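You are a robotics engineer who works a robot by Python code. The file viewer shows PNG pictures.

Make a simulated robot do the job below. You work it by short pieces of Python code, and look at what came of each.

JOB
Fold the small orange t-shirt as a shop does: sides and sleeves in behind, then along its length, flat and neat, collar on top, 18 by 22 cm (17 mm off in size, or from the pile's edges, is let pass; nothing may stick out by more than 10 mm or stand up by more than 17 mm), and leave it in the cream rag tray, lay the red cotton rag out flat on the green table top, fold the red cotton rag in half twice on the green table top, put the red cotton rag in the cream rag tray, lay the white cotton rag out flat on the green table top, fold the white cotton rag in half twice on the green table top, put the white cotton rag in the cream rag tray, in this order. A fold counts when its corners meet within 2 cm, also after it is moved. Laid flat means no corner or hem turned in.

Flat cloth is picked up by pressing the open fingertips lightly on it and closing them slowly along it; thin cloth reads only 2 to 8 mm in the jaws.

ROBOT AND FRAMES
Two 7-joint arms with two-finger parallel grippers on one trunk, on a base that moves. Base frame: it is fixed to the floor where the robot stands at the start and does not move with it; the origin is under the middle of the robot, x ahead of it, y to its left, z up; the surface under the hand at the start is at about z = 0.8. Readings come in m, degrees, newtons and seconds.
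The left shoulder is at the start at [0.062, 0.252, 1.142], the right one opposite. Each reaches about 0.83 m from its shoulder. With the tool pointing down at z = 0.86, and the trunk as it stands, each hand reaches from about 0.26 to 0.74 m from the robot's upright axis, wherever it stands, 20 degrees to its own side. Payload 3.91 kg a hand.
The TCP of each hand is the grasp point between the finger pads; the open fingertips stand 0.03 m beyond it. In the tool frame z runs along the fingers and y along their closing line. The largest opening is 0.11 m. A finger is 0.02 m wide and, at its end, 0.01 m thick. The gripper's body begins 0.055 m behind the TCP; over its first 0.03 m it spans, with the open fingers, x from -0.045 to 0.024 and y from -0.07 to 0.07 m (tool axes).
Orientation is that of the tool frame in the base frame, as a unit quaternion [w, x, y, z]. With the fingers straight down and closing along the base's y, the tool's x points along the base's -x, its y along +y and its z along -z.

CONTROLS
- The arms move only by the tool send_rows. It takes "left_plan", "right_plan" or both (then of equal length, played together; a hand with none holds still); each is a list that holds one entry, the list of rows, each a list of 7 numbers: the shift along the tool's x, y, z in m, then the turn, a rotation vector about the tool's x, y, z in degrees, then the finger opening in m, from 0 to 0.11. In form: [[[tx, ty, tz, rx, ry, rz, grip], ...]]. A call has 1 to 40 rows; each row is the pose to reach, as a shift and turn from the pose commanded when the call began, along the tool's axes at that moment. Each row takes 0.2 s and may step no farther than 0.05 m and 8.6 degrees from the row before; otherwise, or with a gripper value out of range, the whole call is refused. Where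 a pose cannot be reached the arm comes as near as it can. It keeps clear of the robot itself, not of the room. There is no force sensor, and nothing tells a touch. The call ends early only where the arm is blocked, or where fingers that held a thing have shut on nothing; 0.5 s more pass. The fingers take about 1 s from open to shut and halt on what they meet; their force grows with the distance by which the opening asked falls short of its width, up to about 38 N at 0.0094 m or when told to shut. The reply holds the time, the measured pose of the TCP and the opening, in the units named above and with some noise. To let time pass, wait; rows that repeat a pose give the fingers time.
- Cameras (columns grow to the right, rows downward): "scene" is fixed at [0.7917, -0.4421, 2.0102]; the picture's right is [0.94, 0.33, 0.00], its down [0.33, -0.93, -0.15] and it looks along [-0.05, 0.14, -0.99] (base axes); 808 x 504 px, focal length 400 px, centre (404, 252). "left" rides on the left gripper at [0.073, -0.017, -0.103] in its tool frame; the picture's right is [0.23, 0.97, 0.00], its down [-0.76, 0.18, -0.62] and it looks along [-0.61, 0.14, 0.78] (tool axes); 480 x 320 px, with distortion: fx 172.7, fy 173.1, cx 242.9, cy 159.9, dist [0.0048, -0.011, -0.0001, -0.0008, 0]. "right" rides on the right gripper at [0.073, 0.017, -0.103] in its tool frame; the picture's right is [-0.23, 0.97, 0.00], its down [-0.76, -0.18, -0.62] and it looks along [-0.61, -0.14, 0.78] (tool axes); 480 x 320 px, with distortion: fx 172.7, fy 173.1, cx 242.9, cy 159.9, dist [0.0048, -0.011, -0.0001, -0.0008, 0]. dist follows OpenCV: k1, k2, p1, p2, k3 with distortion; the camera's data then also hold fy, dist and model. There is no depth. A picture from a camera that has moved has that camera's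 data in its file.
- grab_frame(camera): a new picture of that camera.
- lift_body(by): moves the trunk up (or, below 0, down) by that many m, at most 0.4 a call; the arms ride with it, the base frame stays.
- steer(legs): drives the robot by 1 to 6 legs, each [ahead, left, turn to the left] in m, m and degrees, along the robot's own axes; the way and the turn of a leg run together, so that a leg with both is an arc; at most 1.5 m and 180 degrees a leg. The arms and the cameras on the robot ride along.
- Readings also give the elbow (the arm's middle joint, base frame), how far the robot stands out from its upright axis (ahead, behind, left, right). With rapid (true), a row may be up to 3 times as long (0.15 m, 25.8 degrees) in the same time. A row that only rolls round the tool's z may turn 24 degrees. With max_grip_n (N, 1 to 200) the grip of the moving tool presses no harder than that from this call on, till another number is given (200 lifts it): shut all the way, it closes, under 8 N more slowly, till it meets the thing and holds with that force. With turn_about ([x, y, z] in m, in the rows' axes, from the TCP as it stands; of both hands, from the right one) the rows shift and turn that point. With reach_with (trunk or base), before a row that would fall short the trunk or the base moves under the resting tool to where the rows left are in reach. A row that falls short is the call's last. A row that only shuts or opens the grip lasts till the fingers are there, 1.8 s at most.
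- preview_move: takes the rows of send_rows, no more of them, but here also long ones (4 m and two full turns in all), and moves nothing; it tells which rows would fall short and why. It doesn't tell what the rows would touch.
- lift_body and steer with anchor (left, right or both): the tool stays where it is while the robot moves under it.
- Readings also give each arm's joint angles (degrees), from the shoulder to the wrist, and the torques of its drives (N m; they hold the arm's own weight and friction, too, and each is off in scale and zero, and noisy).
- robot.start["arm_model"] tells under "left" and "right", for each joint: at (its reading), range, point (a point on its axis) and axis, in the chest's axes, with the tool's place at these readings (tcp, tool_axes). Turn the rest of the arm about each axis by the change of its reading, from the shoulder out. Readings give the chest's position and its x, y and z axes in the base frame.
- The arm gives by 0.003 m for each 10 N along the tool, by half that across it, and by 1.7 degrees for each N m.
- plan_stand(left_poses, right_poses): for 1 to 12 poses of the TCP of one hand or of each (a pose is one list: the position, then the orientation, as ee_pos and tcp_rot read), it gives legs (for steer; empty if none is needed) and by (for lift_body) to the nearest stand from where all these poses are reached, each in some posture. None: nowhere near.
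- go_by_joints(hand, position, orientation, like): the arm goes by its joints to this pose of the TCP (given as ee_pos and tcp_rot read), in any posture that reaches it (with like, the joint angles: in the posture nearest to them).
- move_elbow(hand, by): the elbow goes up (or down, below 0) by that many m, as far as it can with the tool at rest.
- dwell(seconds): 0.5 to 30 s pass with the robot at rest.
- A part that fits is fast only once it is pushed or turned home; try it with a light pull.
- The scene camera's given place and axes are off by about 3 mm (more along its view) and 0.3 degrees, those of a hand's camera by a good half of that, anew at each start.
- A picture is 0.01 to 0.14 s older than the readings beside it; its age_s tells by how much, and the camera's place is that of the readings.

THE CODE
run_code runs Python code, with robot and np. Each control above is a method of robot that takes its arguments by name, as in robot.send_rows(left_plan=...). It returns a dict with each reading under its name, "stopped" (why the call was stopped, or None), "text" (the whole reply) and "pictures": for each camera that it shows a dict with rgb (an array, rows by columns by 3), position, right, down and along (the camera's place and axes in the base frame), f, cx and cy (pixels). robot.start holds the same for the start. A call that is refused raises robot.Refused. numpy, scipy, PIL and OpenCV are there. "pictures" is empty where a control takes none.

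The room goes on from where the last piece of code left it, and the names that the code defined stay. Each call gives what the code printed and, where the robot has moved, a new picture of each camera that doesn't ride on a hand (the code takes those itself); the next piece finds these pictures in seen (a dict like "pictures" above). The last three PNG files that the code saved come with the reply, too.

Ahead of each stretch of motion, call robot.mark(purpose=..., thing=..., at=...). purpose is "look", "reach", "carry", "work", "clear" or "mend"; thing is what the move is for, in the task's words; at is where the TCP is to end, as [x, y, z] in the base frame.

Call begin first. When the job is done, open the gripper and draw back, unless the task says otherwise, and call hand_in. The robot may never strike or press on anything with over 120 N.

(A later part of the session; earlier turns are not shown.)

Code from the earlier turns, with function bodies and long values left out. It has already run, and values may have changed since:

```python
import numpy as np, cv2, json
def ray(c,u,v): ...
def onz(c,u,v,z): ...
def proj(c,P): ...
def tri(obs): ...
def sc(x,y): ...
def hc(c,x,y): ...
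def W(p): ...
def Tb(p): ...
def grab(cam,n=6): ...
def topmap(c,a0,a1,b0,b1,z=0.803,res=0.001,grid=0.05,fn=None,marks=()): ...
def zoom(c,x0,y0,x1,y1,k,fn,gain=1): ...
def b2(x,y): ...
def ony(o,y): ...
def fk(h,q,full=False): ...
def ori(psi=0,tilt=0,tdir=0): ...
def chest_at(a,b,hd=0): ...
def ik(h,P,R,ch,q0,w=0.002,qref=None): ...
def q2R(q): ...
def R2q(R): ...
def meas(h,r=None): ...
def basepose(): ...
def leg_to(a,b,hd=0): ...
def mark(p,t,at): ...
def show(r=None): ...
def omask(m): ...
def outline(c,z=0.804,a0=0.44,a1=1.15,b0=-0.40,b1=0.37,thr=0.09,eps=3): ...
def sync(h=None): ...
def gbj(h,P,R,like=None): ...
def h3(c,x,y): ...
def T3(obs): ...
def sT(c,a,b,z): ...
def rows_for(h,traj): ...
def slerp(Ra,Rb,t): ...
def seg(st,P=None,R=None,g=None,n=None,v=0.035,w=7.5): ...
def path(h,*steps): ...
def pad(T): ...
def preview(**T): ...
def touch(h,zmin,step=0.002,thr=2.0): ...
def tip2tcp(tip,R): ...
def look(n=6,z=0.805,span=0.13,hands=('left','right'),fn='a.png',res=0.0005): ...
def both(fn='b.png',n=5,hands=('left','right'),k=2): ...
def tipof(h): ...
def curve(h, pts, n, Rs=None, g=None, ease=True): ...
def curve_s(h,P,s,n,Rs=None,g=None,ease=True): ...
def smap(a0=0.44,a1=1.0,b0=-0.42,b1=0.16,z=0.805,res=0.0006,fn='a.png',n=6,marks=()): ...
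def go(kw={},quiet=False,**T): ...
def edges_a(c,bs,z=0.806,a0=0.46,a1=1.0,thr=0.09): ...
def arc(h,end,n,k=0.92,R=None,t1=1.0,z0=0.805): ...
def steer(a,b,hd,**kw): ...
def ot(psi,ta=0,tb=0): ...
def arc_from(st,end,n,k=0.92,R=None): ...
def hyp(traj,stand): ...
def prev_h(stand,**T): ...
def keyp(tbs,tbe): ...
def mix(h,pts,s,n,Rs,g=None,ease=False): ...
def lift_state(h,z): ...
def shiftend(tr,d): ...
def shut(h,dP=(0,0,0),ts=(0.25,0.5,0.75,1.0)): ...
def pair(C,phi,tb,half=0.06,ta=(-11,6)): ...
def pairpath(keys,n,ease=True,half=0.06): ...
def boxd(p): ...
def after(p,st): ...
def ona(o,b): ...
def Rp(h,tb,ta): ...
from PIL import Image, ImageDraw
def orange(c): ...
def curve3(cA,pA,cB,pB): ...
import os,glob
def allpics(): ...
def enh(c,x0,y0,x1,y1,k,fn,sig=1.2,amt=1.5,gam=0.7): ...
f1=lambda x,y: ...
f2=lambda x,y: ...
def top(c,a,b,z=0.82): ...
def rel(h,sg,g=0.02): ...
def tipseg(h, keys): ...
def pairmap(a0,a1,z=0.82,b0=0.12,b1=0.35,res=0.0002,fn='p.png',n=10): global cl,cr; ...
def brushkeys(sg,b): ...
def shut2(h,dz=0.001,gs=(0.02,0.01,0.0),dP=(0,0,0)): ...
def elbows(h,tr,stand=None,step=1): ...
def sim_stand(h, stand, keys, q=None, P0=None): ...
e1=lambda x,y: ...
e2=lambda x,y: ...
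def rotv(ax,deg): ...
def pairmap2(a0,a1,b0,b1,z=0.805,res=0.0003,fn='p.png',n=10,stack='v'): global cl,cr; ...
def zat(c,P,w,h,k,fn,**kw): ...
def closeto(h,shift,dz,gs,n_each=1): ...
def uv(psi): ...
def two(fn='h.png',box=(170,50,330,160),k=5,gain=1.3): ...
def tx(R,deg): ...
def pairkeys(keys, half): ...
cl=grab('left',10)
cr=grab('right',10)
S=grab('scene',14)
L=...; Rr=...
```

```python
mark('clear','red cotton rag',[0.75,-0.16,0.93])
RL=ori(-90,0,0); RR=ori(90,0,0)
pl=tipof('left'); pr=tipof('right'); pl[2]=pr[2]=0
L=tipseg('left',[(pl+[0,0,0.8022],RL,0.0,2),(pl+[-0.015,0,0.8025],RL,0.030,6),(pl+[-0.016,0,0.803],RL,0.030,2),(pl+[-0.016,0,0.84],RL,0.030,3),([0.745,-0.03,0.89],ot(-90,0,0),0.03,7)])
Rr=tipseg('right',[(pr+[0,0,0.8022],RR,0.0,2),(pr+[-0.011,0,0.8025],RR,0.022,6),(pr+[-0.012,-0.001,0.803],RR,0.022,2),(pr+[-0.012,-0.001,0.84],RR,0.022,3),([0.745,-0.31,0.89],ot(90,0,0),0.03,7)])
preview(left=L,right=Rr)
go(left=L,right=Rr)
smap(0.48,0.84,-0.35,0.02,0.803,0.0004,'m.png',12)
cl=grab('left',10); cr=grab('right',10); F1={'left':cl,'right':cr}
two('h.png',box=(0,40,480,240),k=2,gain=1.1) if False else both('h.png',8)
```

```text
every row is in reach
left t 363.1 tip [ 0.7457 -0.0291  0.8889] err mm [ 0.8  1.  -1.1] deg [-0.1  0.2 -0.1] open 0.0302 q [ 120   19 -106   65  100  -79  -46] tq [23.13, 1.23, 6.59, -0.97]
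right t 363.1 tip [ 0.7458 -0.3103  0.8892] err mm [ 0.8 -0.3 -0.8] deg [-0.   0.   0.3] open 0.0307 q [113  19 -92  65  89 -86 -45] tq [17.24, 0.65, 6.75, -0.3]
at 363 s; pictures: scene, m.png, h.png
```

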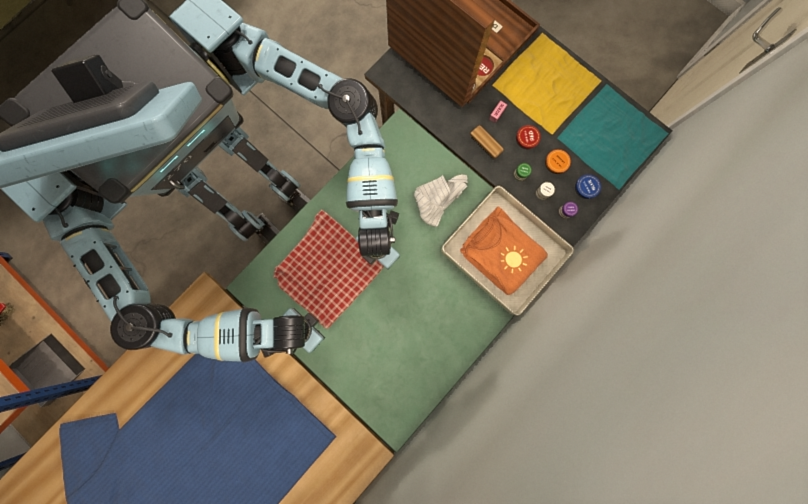

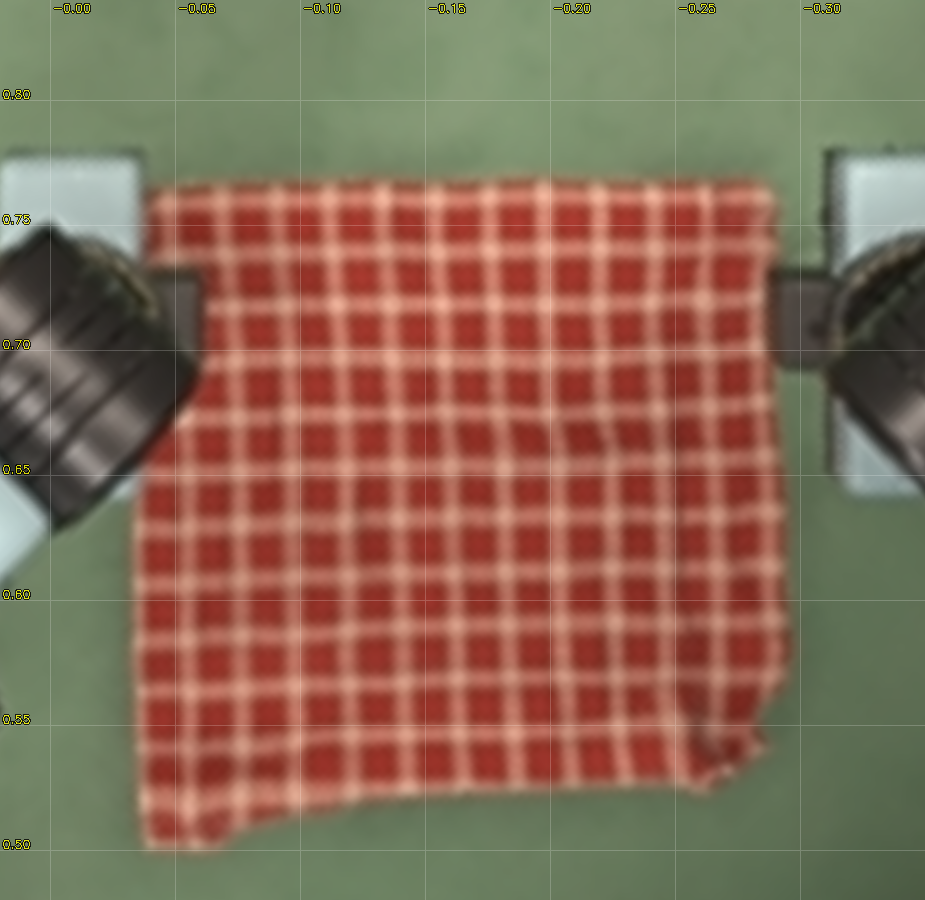

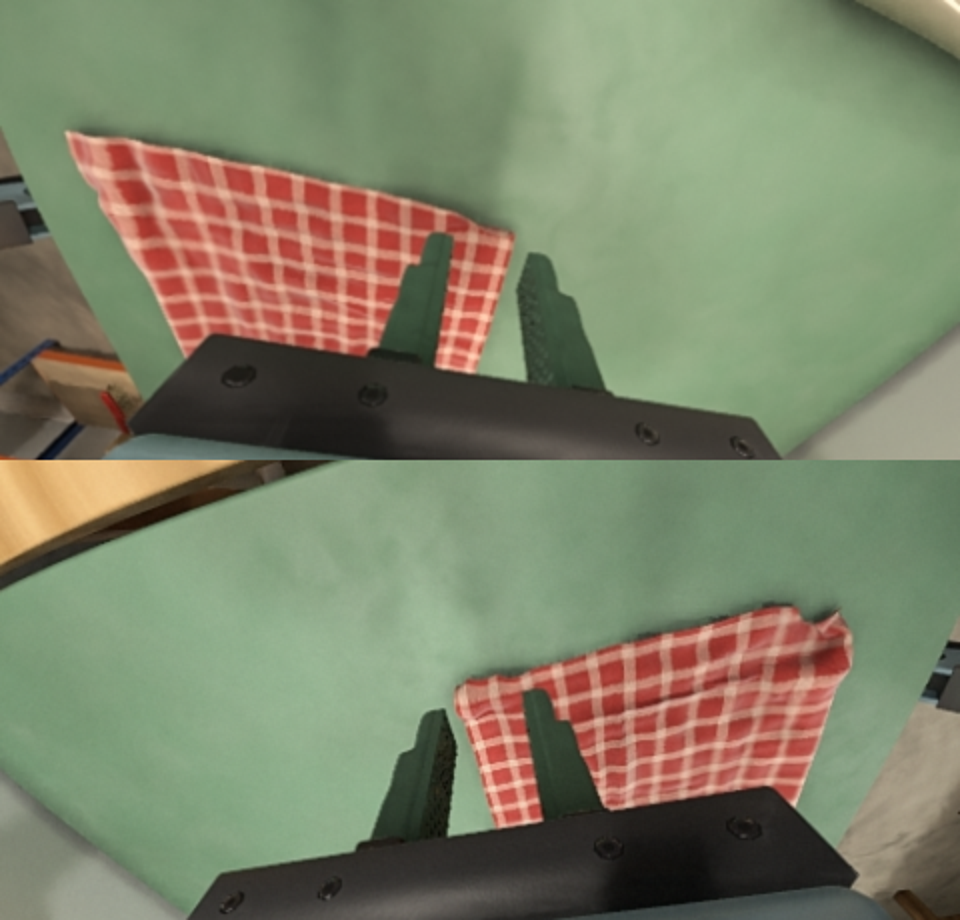

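```python
cl=grab('left',16); cr=grab('right',16)
def tile(fns,out,cols=2):
    ims=[np.array(Image.open(f).convert('RGB')) for f in fns]; h=max(i.shape[0] for i in ims); w=max(i.shape[1] for i in ims)
    ims=[np.pad(i,((0,h-i.shape[0]),(0,w-i.shape[1]),(0,0))) for i in ims]
    while len(ims)%cols: ims.append(np.zeros_like(ims[0]))
    Image.fromarray(np.vstack([np.hstack(ims[i:i+cols]) for i in range(0,len(ims),cols)])).save(out)
    for f in fns: os.remove(f)
zat(cl,[0.755,-0.05,0.805],70,50,9,'q1.png'); zat(cr,[0.755,-0.28,0.805],70,50,9,'q2.png'); zat(cl,[0.53,-0.06,0.805],70,50,9,'q3.png'); zat(cr,[0.56,-0.275,0.805],70,50,9,'q4.png')
tile(['q1.png','q2.png','q3.png','q4.png'],'q.png')
smap(0.50,0.60,-0.32,-0.21,0.803,0.00013,'m.png',20)
```

```text
q1.png 211 90 9
q2.png 206 96 9
q3.png 27 57 9
q4.png 361 67 9
at 363 s; pictures: q.png, m.png
```

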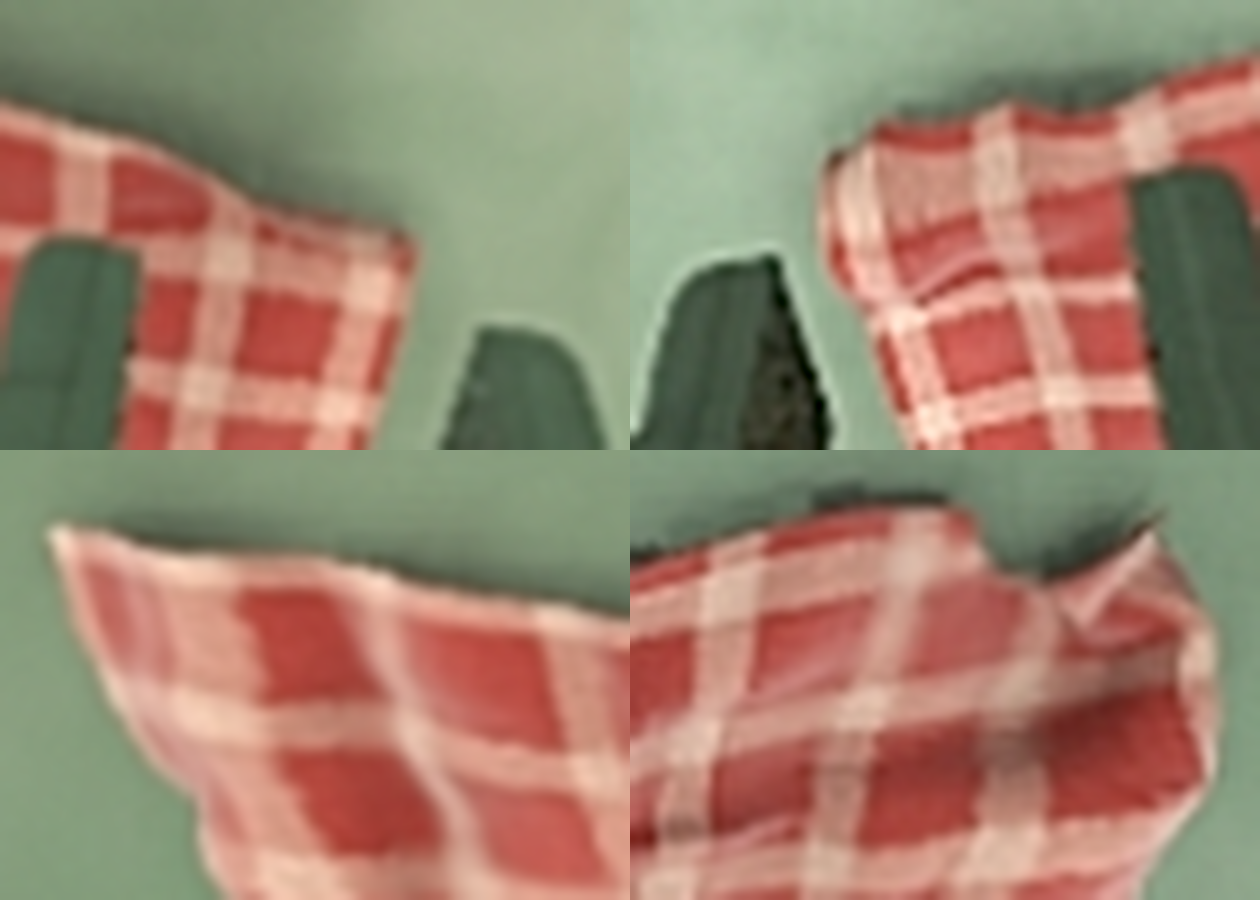

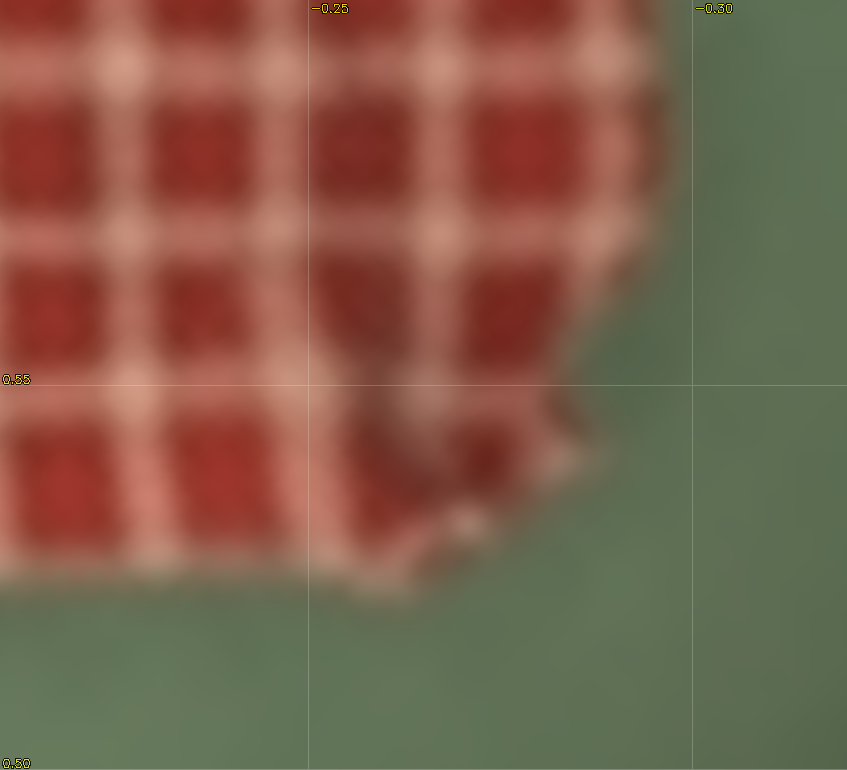

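```python
mark('mend','red cotton rag corners',[0.64,-0.17,0.87])
L=tipseg('left',[([0.752,-0.052,0.835],ot(-90,0,0),0.0,4)])
Rr=tipseg('right',[([0.56,-0.285,0.845],ori(35,0,0),0.03,9)])
preview(left=L,right=Rr)
go(left=L,right=Rr)
cl=grab('left',14); cr=grab('right',14)
zat(cl,[0.75,-0.05,0.805],100,70,10,'l.png'); zat(cr,[0.545,-0.275,0.805],100,70,10,'r.png')
topmap(cr,0.50,0.60,-0.32,-0.21,0.805,0.00013,0.01,'t.png')
```

```text
every row is in reach
left t 365.2 tip [ 0.7529 -0.0511  0.8338] err mm [ 1.   0.8 -1.2] deg [0.2 0.1 0. ] open 0.0 q [ 115   13 -108   58   99  -74  -47] tq [23.48, 0.99, 6.4, -0.69]
right t 365.2 tip [ 0.5614 -0.285   0.8445] err mm [ 1.2  0.  -0.5] deg [-0.1 -0.3 -0.1] open 0.0307 q [108  33 -95 112  80 -84  45] tq [13.05, 0.11, 7.36, 0.21]
l.png 191 80 10
r.png 208 66 10
at 365 s; pictures: scene, l.png, r.png, t.png
```

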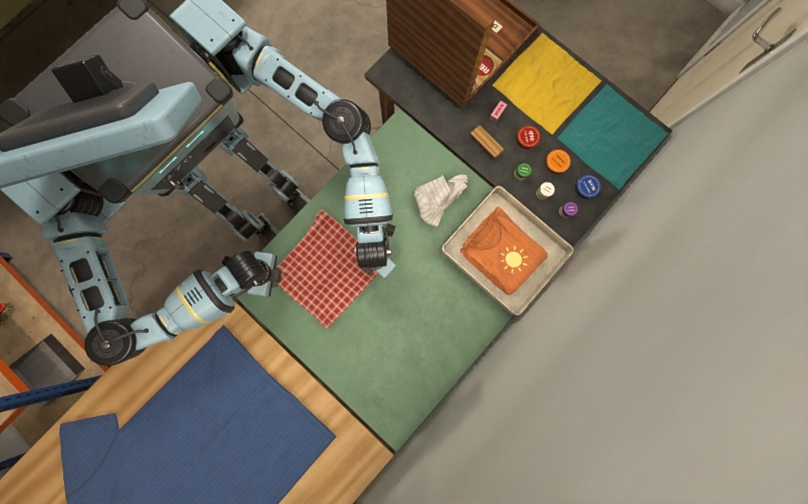

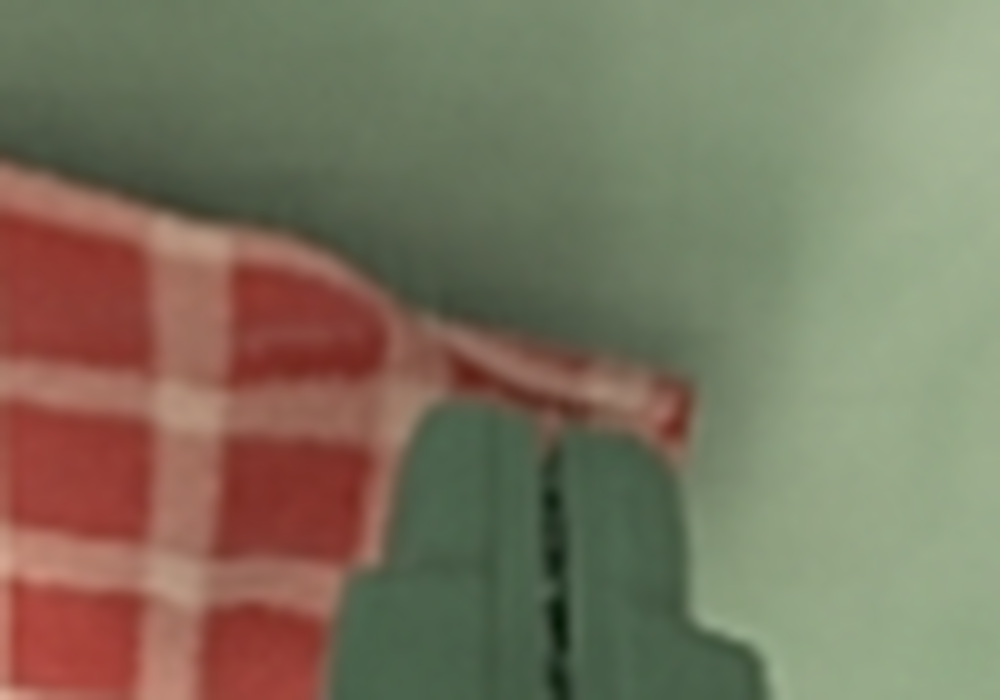

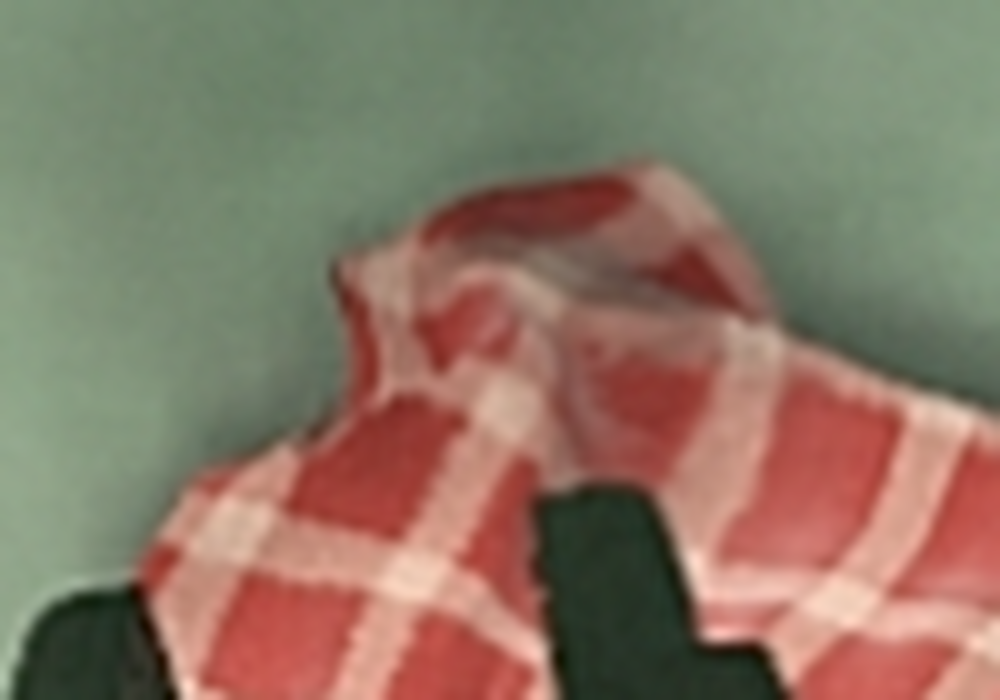

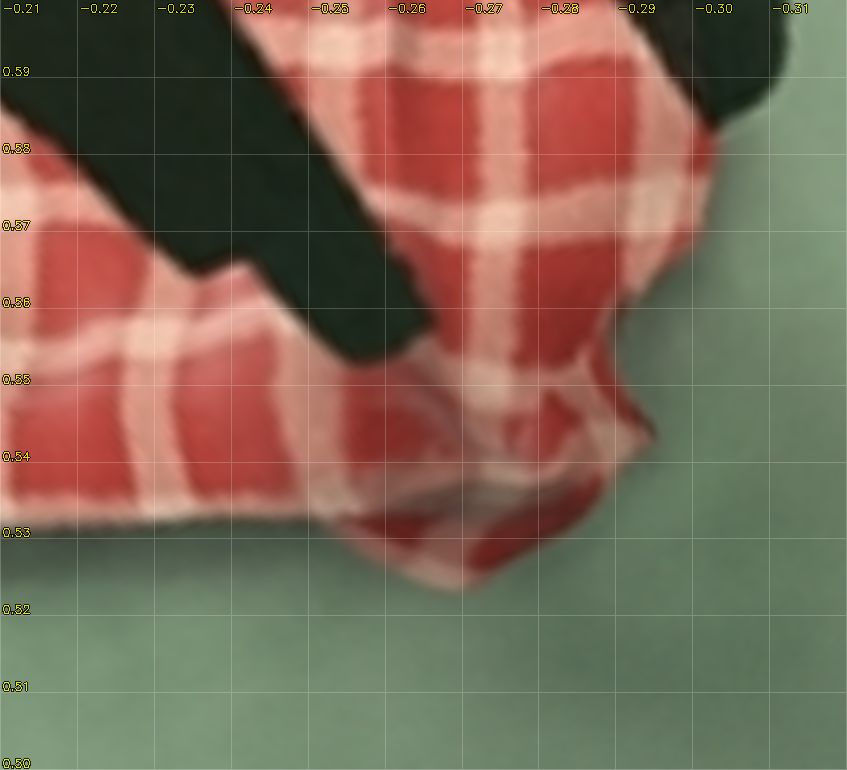

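```python
mark('work','red cotton rag corners',[0.64,-0.16,0.832])
R0=ori(0,0,0)
L=tipseg('left',[([0.755,-0.070,0.815],RL,0.0,3),([0.755,-0.070,0.8062],RL,0.0,2),([0.755,-0.070,0.8062],RL,0.0,4),([0.755,-0.044,0.8058],RL,0.0,5),([0.755,-0.043,0.800],RL,0.0,2),([0.754,-0.043,0.83],RL,0.0,3),([0.72,-0.03,0.86],RL,0.0,2)])
Rr=tipseg('right',[([0.5205,-0.271,0.822],R0,0.0,6),([0.5205,-0.271,0.8015],R0,0.0,3)])
preview(left=L,right=Rr)
go(left=L,right=Rr)
cl=grab('left',12); cr=grab('right',12)
zat(cl,[0.75,-0.05,0.805],100,70,10,'l.png'); zat(cr,[0.535,-0.275,0.805],100,70,10,'r.png')
```

```text
every row is in reach
left t 369.8 tip [ 0.7208 -0.0288  0.8596] err mm [ 0.7  1.1 -0.4] deg [ 0.2 -0.1  0. ] open 0.0 q [ 119   22 -108   73   98  -75  -40] tq [22.02, 0.69, 7.37, -1.35]
right t 369.8 tip [ 0.522  -0.2709  0.8034] err mm [1.4 0.2 1.9] deg [-0.2 -0.3  0. ] open 0.0 q [101  32 -96 116  72 -84  86] tq [10.87, -0.29, 5.38, 0.49]
l.png 213 93 10
r.png 191 110 10
at 370 s; pictures: scene, l.png, r.png
```

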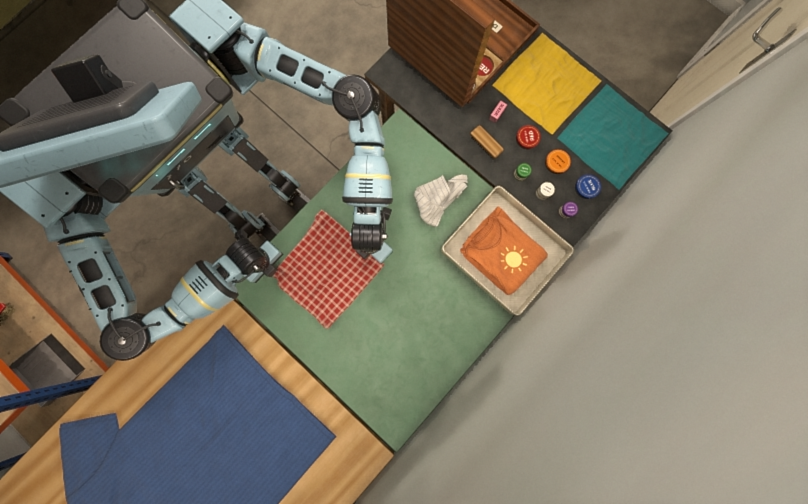

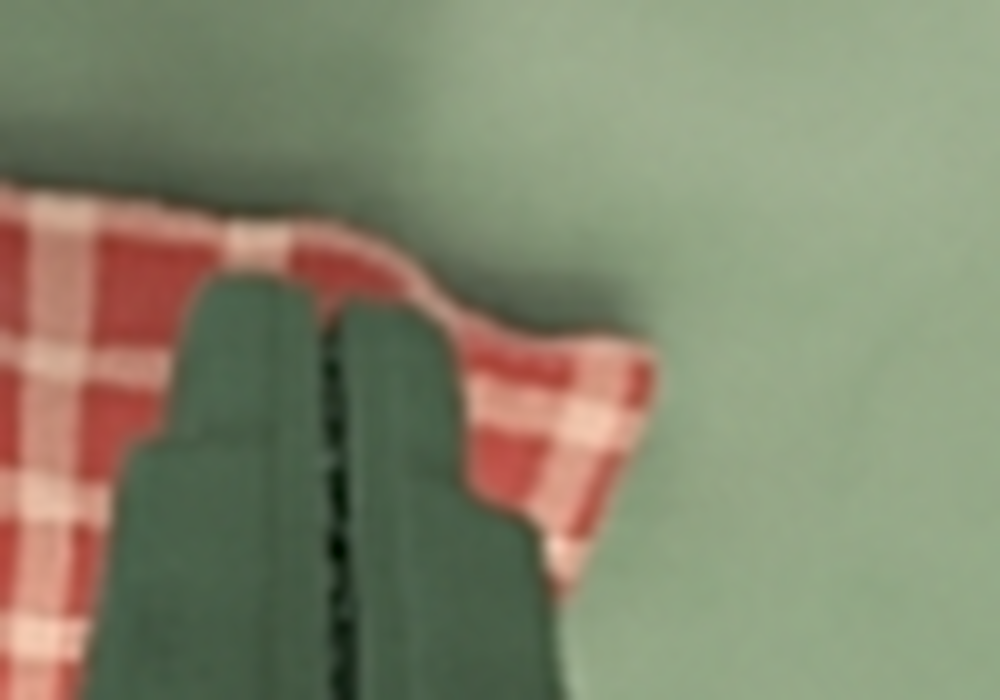

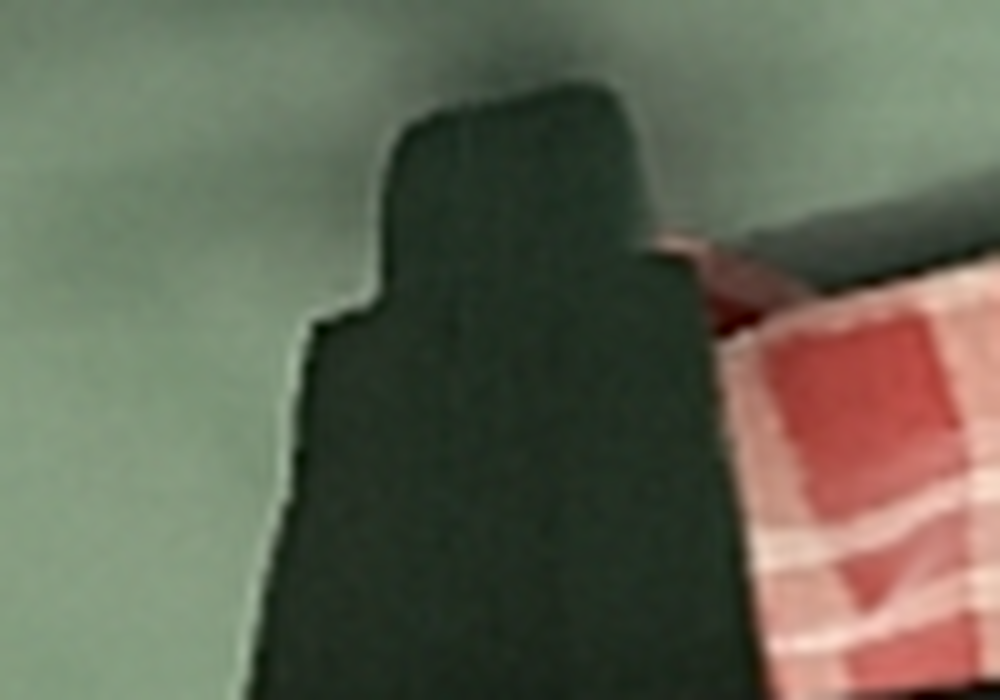

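```python
mark('work','red cotton rag hem',[0.505,-0.17,0.832])
L=tipseg('left',[([0.53,-0.05,0.84],RL,0.0,6),([0.514,-0.055,0.815],RL,0.0,2),([0.513,-0.055,0.8015],RL,0.0,2)])
preview(left=L)
go(left=L)
Rr=tipseg('right',[([0.497,-0.281,0.8018],R0,0.0,6),([0.497,-0.281,0.825],R0,0.0,2),([0.522,-0.275,0.855],ori(25,0,0),0.0,4)])
preview(right=Rr)
go(right=Rr)
cr=grab('right',12)
zat(cr,[0.53,-0.265,0.805],120,80,9,'r.png')
topmap(cr,0.48,0.60,-0.32,-0.18,0.805,0.00015,0.01,'t.png')
smap(0.48,0.80,-0.35,0.02,0.803,0.0004,'m.png',12)
```

```text
every row is in reach
left t 372.0 tip [ 0.5143 -0.0538  0.8037] err mm [1.3 1.1 2.2] deg [ 0.  -0.2  0. ] open 0.0 q [ 119   31 -116  119   79  -67    0] tq [13.53, 0.82, 4.79, 1.13]
every row is in reach
right t 374.8 tip [ 0.5229 -0.2751  0.8545] err mm [ 0.8 -0.  -0.5] deg [-0.2 -0.2  0. ] open 0.0 q [108  33 -95 119  80 -86  62] tq [12.53, -0.18, 7.3, 0.51]
r.png 190 76 9
at 375 s; pictures: scene, r.png, t.png, m.png
```

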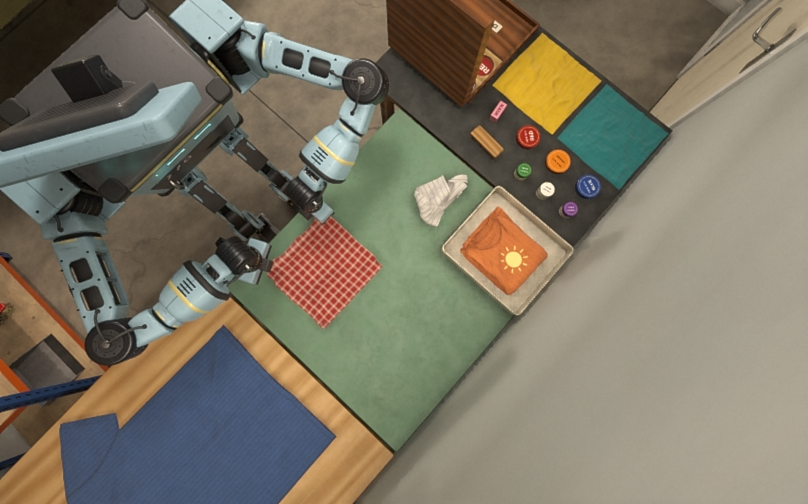

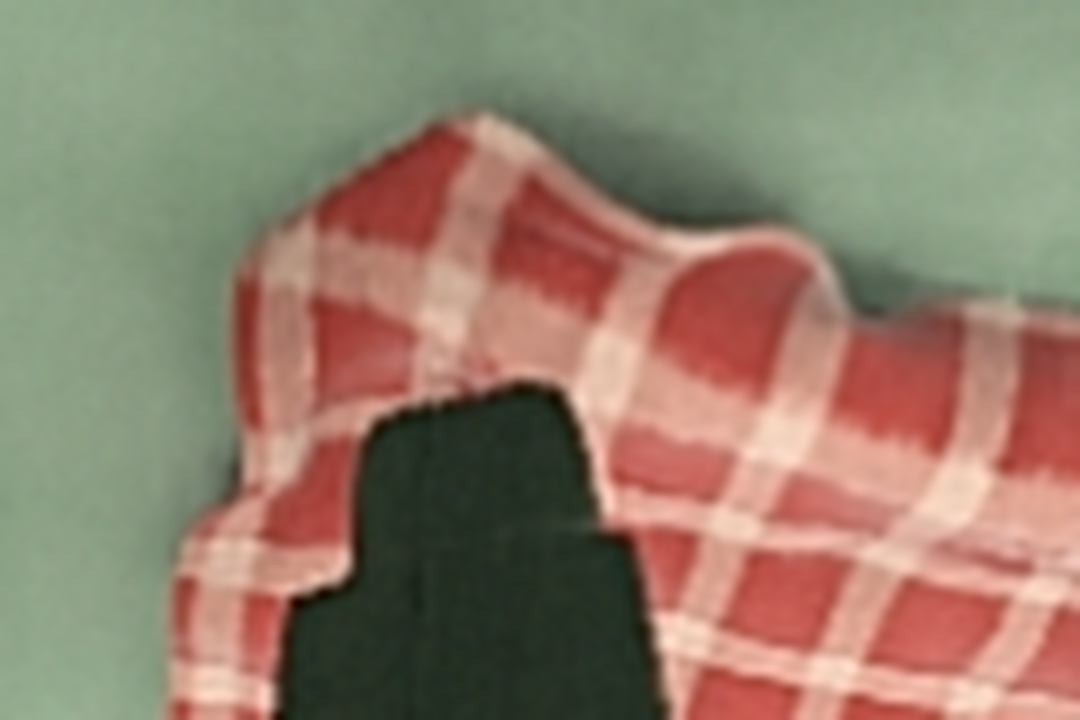

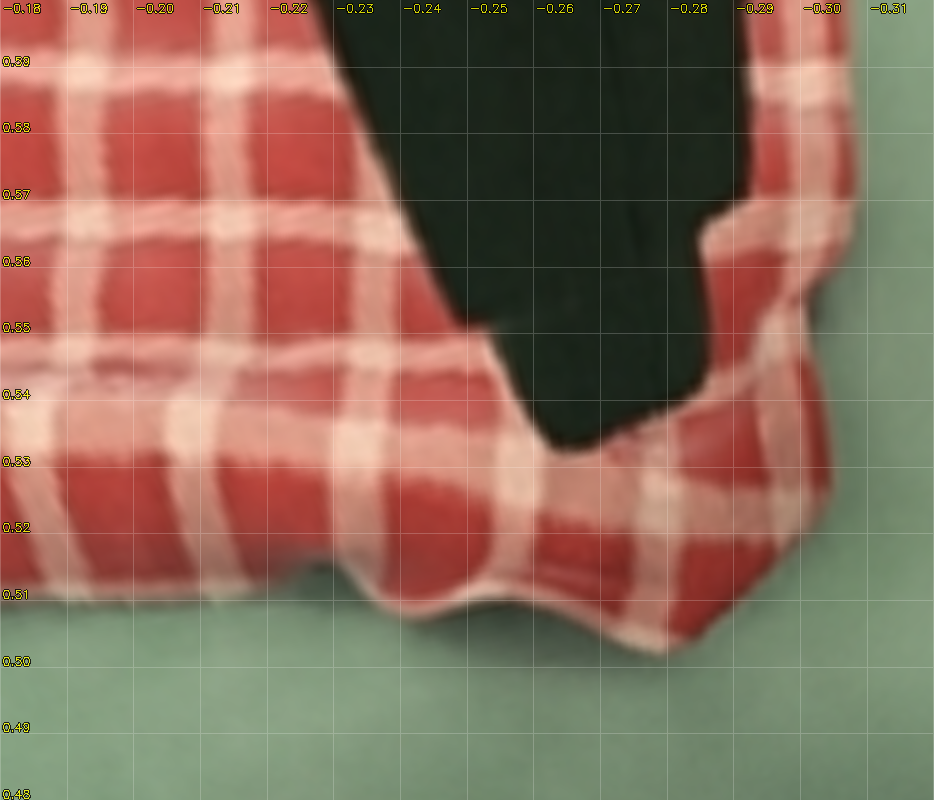

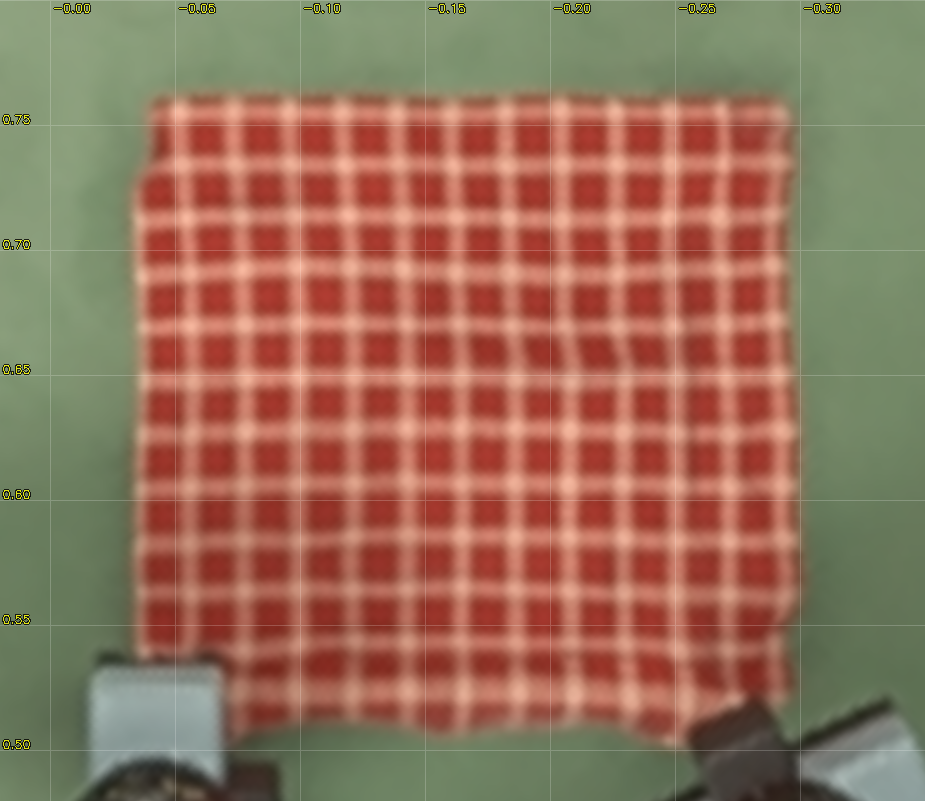

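```python
mark('mend','red cotton rag corner',[0.485,-0.17,0.832])
L=tipseg('left',[([0.515,-0.055,0.822],RL,0.0,2),([0.563,-0.056,0.825],RL,0.0,3),([0.566,-0.056,0.8022],RL,0.0,3),([0.486,-0.056,0.8022],RL,0.0,7)])
Rr=tipseg('right',[([0.563,-0.284,0.825],ori(55,0,0),0.0,5),([0.566,-0.285,0.8022],ori(65,0,0),0.0,3),([0.486,-0.285,0.8022],ori(65,0,0),0.0,7)])
preview(left=L,right=Rr)
go(left=L,right=Rr)
cr=grab('right',12); cl=grab('left',8)
zat(cr,[0.46,-0.275,0.80],120,80,9,'r.png')
smap(0.40,0.72,-0.35,0.02,0.803,0.0004,'m.png',12)
```

```text
every row is in reach
left t 378.2 tip [ 0.4877 -0.0551  0.8036] err mm [1.6 0.9 1.4] deg [-0.1 -0.1  0. ] open 0.0 q [ 118   31 -117  124   76  -68    6] tq [13.56, 0.2, 4.88, 1.6]
right t 378.2 tip [ 0.4875 -0.2849  0.8032] err mm [1.4 0.1 1. ] deg [-0.  -0.2  0. ] open 0.0 q [ 105   34 -102  124   72  -80   27] tq [9.77, 0.45, 5.12, 1.03]
r.png 216 79 9
at 378 s; pictures: scene, r.png, m.png
```

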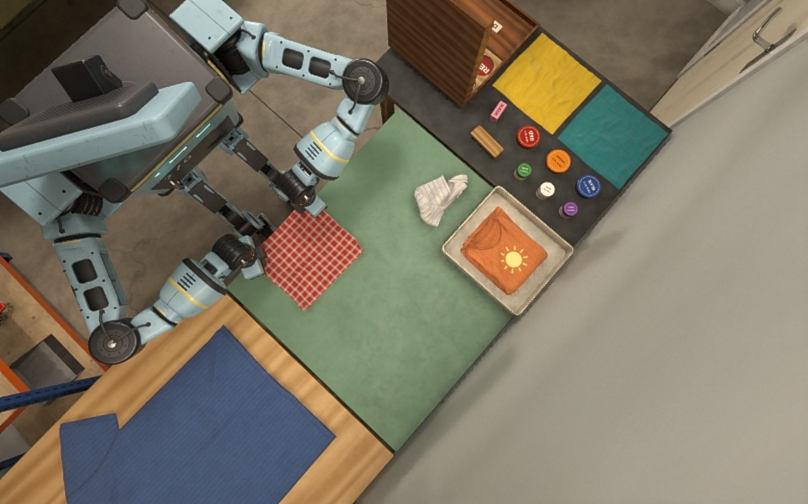

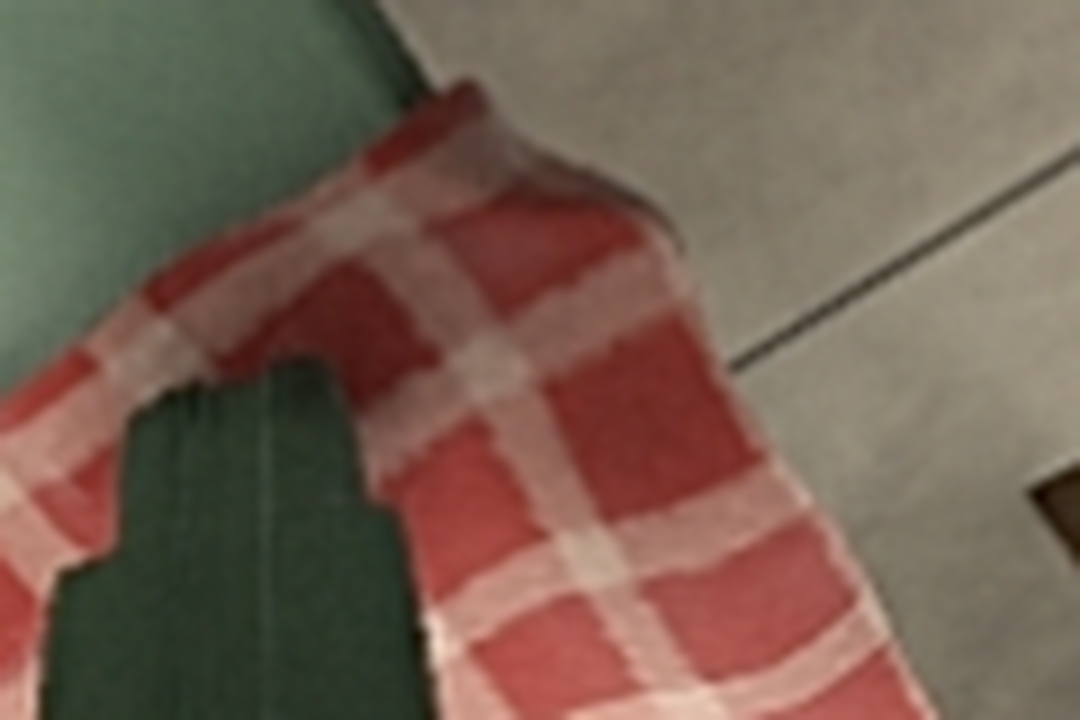

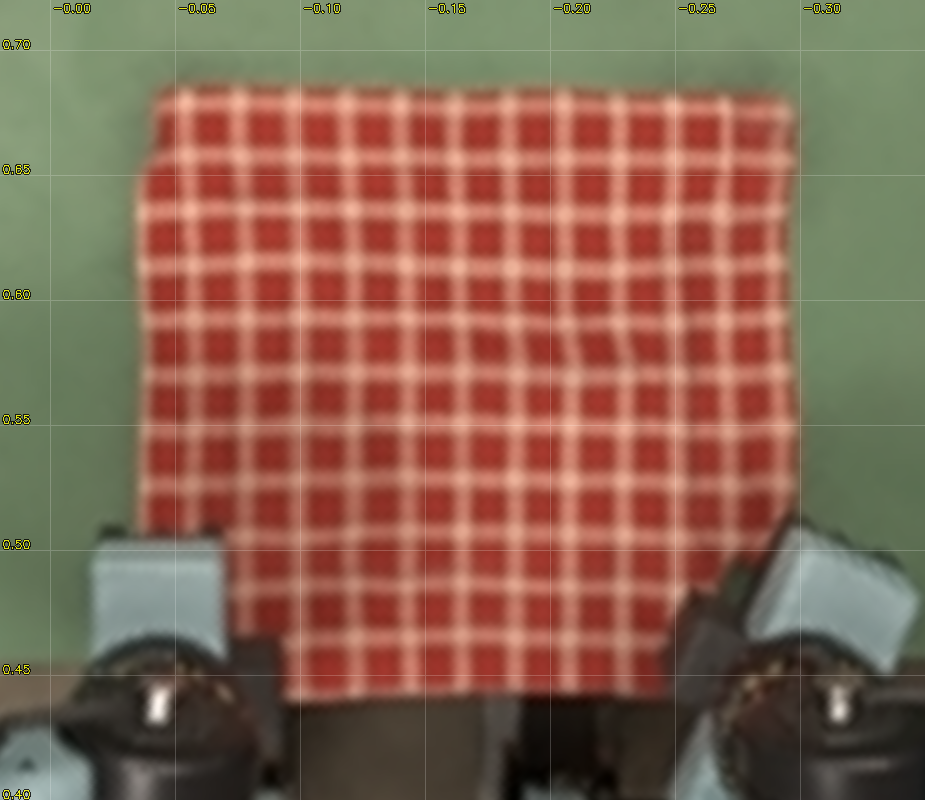

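```python
mark('work','red cotton rag',[0.755,-0.17,0.832])
L=tipseg('left',[([0.488,-0.056,0.825],RL,0.0,2),([0.60,-0.058,0.835],RL,0.0,3),([0.672,-0.058,0.82],RL,0.0,3),([0.675,-0.056,0.8022],RL,0.0,2),([0.762,-0.054,0.8022],RL,0.0,9),([0.76,-0.054,0.83],RL,0.0,2),([0.75,-0.045,0.86],RL,0.03,2)])
Rr=tipseg('right',[([0.488,-0.285,0.825],ori(68,0,0),0.0,2),([0.60,-0.288,0.835],ori(85,0,0),0.0,3),([0.669,-0.29,0.82],RR,0.0,3),([0.672,-0.290,0.8022],RR,0.0,2),([0.762,-0.291,0.8022],RR,0.0,9),([0.76,-0.291,0.83],RR,0.0,2),([0.73,-0.305,0.86],RR,0.03,2)])
preview(left=L,right=Rr)
go(left=L,right=Rr)
cr=grab('right',12); cl=grab('left',12)
zat(cr,[0.545,-0.275,0.805],80,60,12,'r.png')
smap(0.48,0.80,-0.35,0.02,0.803,0.0004,'m.png',14)
```

```text
every row is in reach
left t 383.4 tip [ 0.751  -0.0442  0.8587] err mm [ 1.1  0.8 -1.3] deg [-0.1  0.1 -0.1] open 0.0302 q [ 117   16 -107   61  100  -76  -46] tq [22.42, 0.76, 6.75, -1.29]
right t 383.4 tip [ 0.7316 -0.3051  0.8594] err mm [ 1.4  0.  -0.6] deg [-0.2 -0.4  0.3] open 0.03 q [111  21 -95  69  88 -82 -42] tq [16.57, -0.54, 6.95, -0.64]
r.png 378 67 12
at 383 s; pictures: scene, r.png, m.png
```

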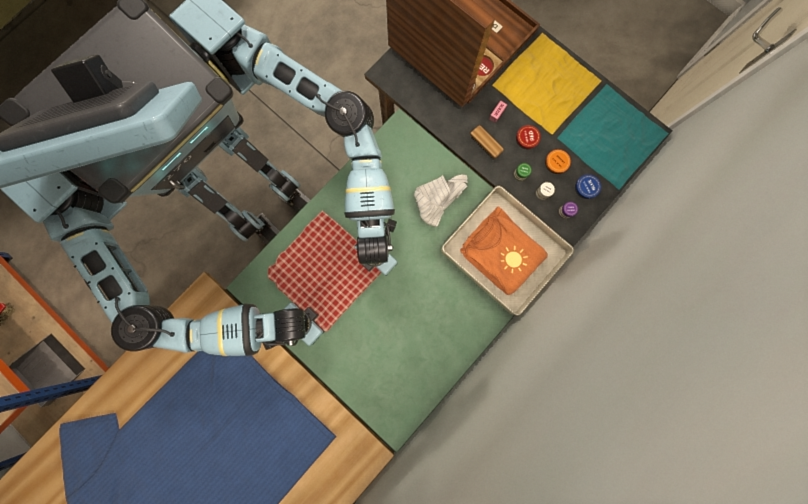

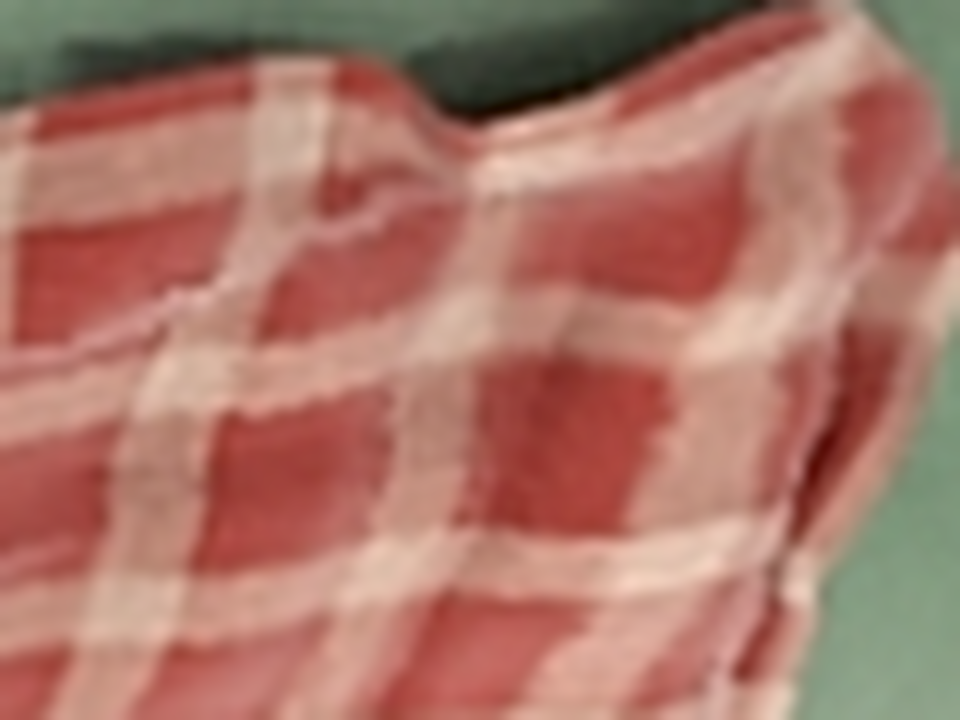

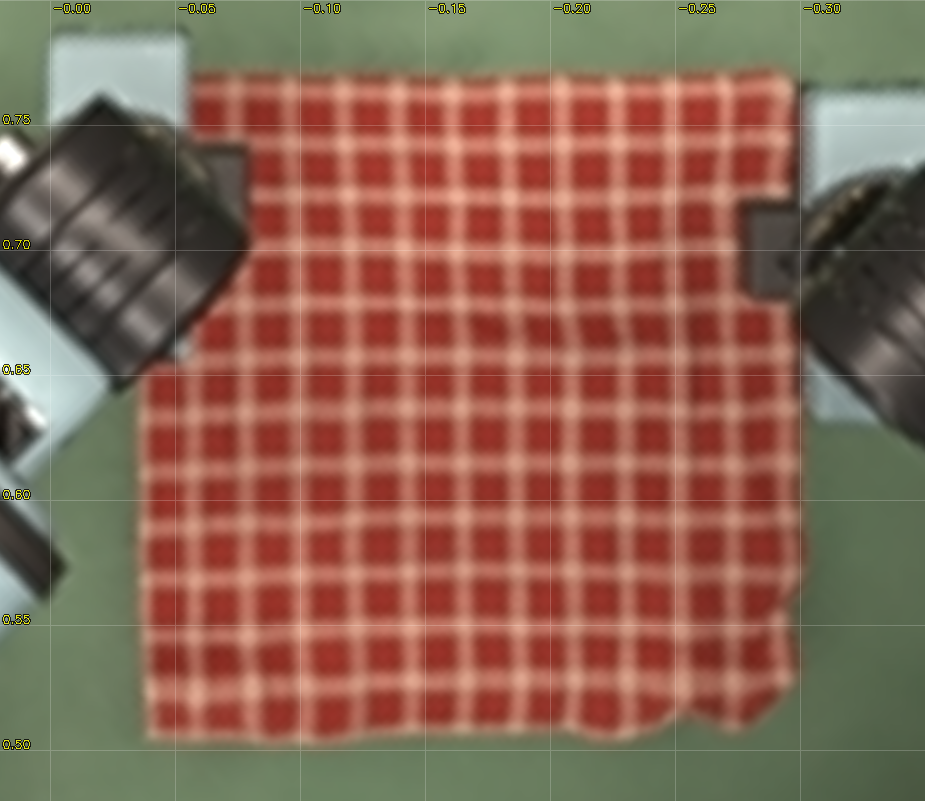

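```python
mark('mend','red cotton rag corner',[0.535,-0.35,0.86])
Rt=rotv([1,0,0],28)@ori(95,0,0)
Rr=tipseg('right',[([0.555,-0.335,0.828],Rt,0.0,8)])
for e in elbows('right',Rr,step=8): print(e)
preview(right=Rr)
go(right=Rr)
cr=grab('right',16); print(Tb(cr['position']))
fr=zat(cr,[0.53,-0.29,0.808],130,90,8,'r.png',gam=0.75)
```

```text
([0.49, -0.54, 1.11], 0, [111, 26, -94, 78, 89, -81, -39])
([0.38, -0.69, 1.08], 0, [99, 57, -91, 116, 91, -56, -41])
every row is in reach
right t 385.5 tip [ 0.5558 -0.3346  0.8279] err mm [ 0.8  0.4 -0.1] deg [ 0.  -0.  -0.3] open 0.0 q [ 98  57 -91 116  90 -56 -40] tq [11.49, 1.94, 7.36, 0.65]
[ 0.5454 -0.4621  0.9103]
r.png 204 90 8
at 386 s; pictures: scene, r.png
```

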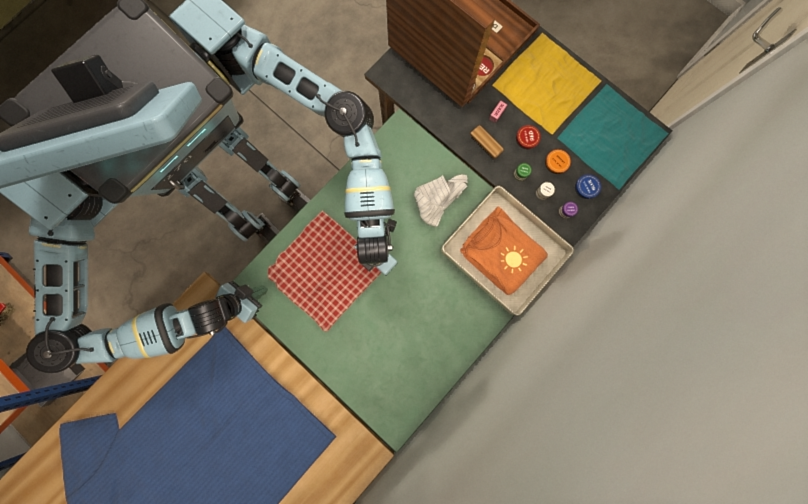

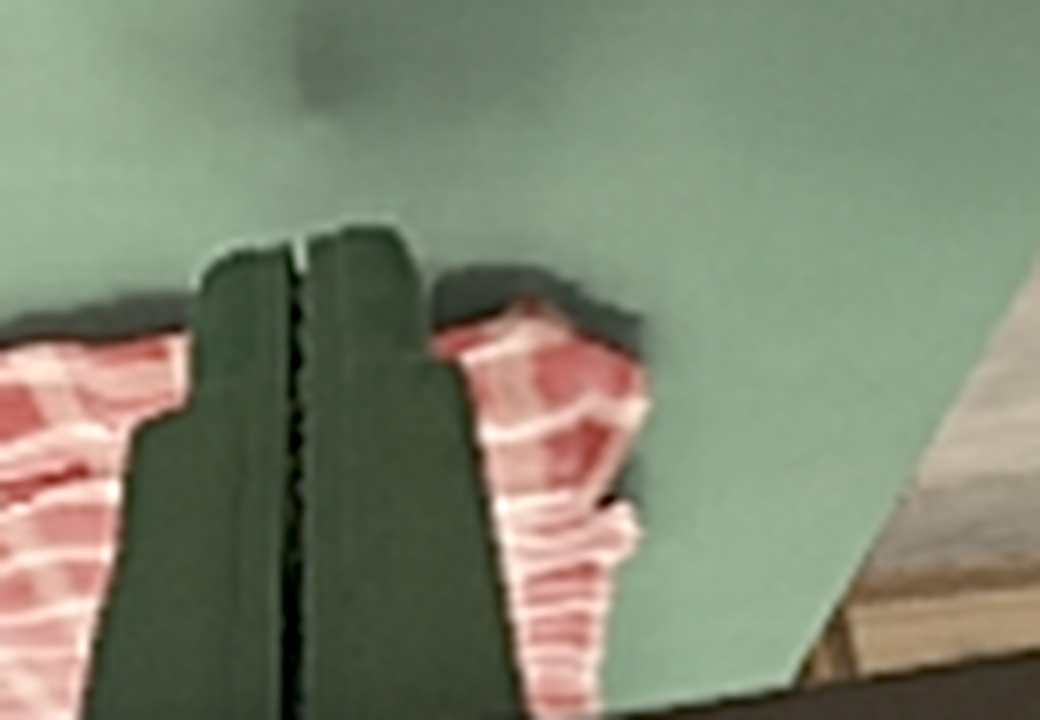

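```python
mark('mend','red cotton rag corner',[0.545,-0.293,0.85])
L=tipseg('left',[([0.58,-0.055,0.835],RL,0.0,7)])
Rr=tipseg('right',[([0.546,-0.297,0.835],RR,0.016,7)])
preview(left=L,right=Rr)
go(left=L,right=Rr)
cr=grab('right',14)
topmap(cr,0.44,0.59,-0.33,-0.22,0.802,0.00016,0.01,'t.png')
smap(0.44,0.80,-0.35,0.02,0.803,0.0004,'m.png',8)
```

```text
every row is in reach
left t 387.6 tip [ 0.5813 -0.0538  0.8346] err mm [ 1.3  1.3 -0.4] deg [-0.2 -0.   0. ] open 0.0005 q [ 122   29 -113  108   89  -69  -13] tq [17.86, 0.49, 7.78, -0.21]
right t 387.6 tip [ 0.5467 -0.2968  0.8341] err mm [ 0.7  0.3 -0.9] deg [-0.2  0.1  0.3] open 0.0168 q [108  35 -98 115  79 -82  -9] tq [12.77, 0.99, 7.73, 0.57]
at 388 s; pictures: scene, t.png, m.png
```

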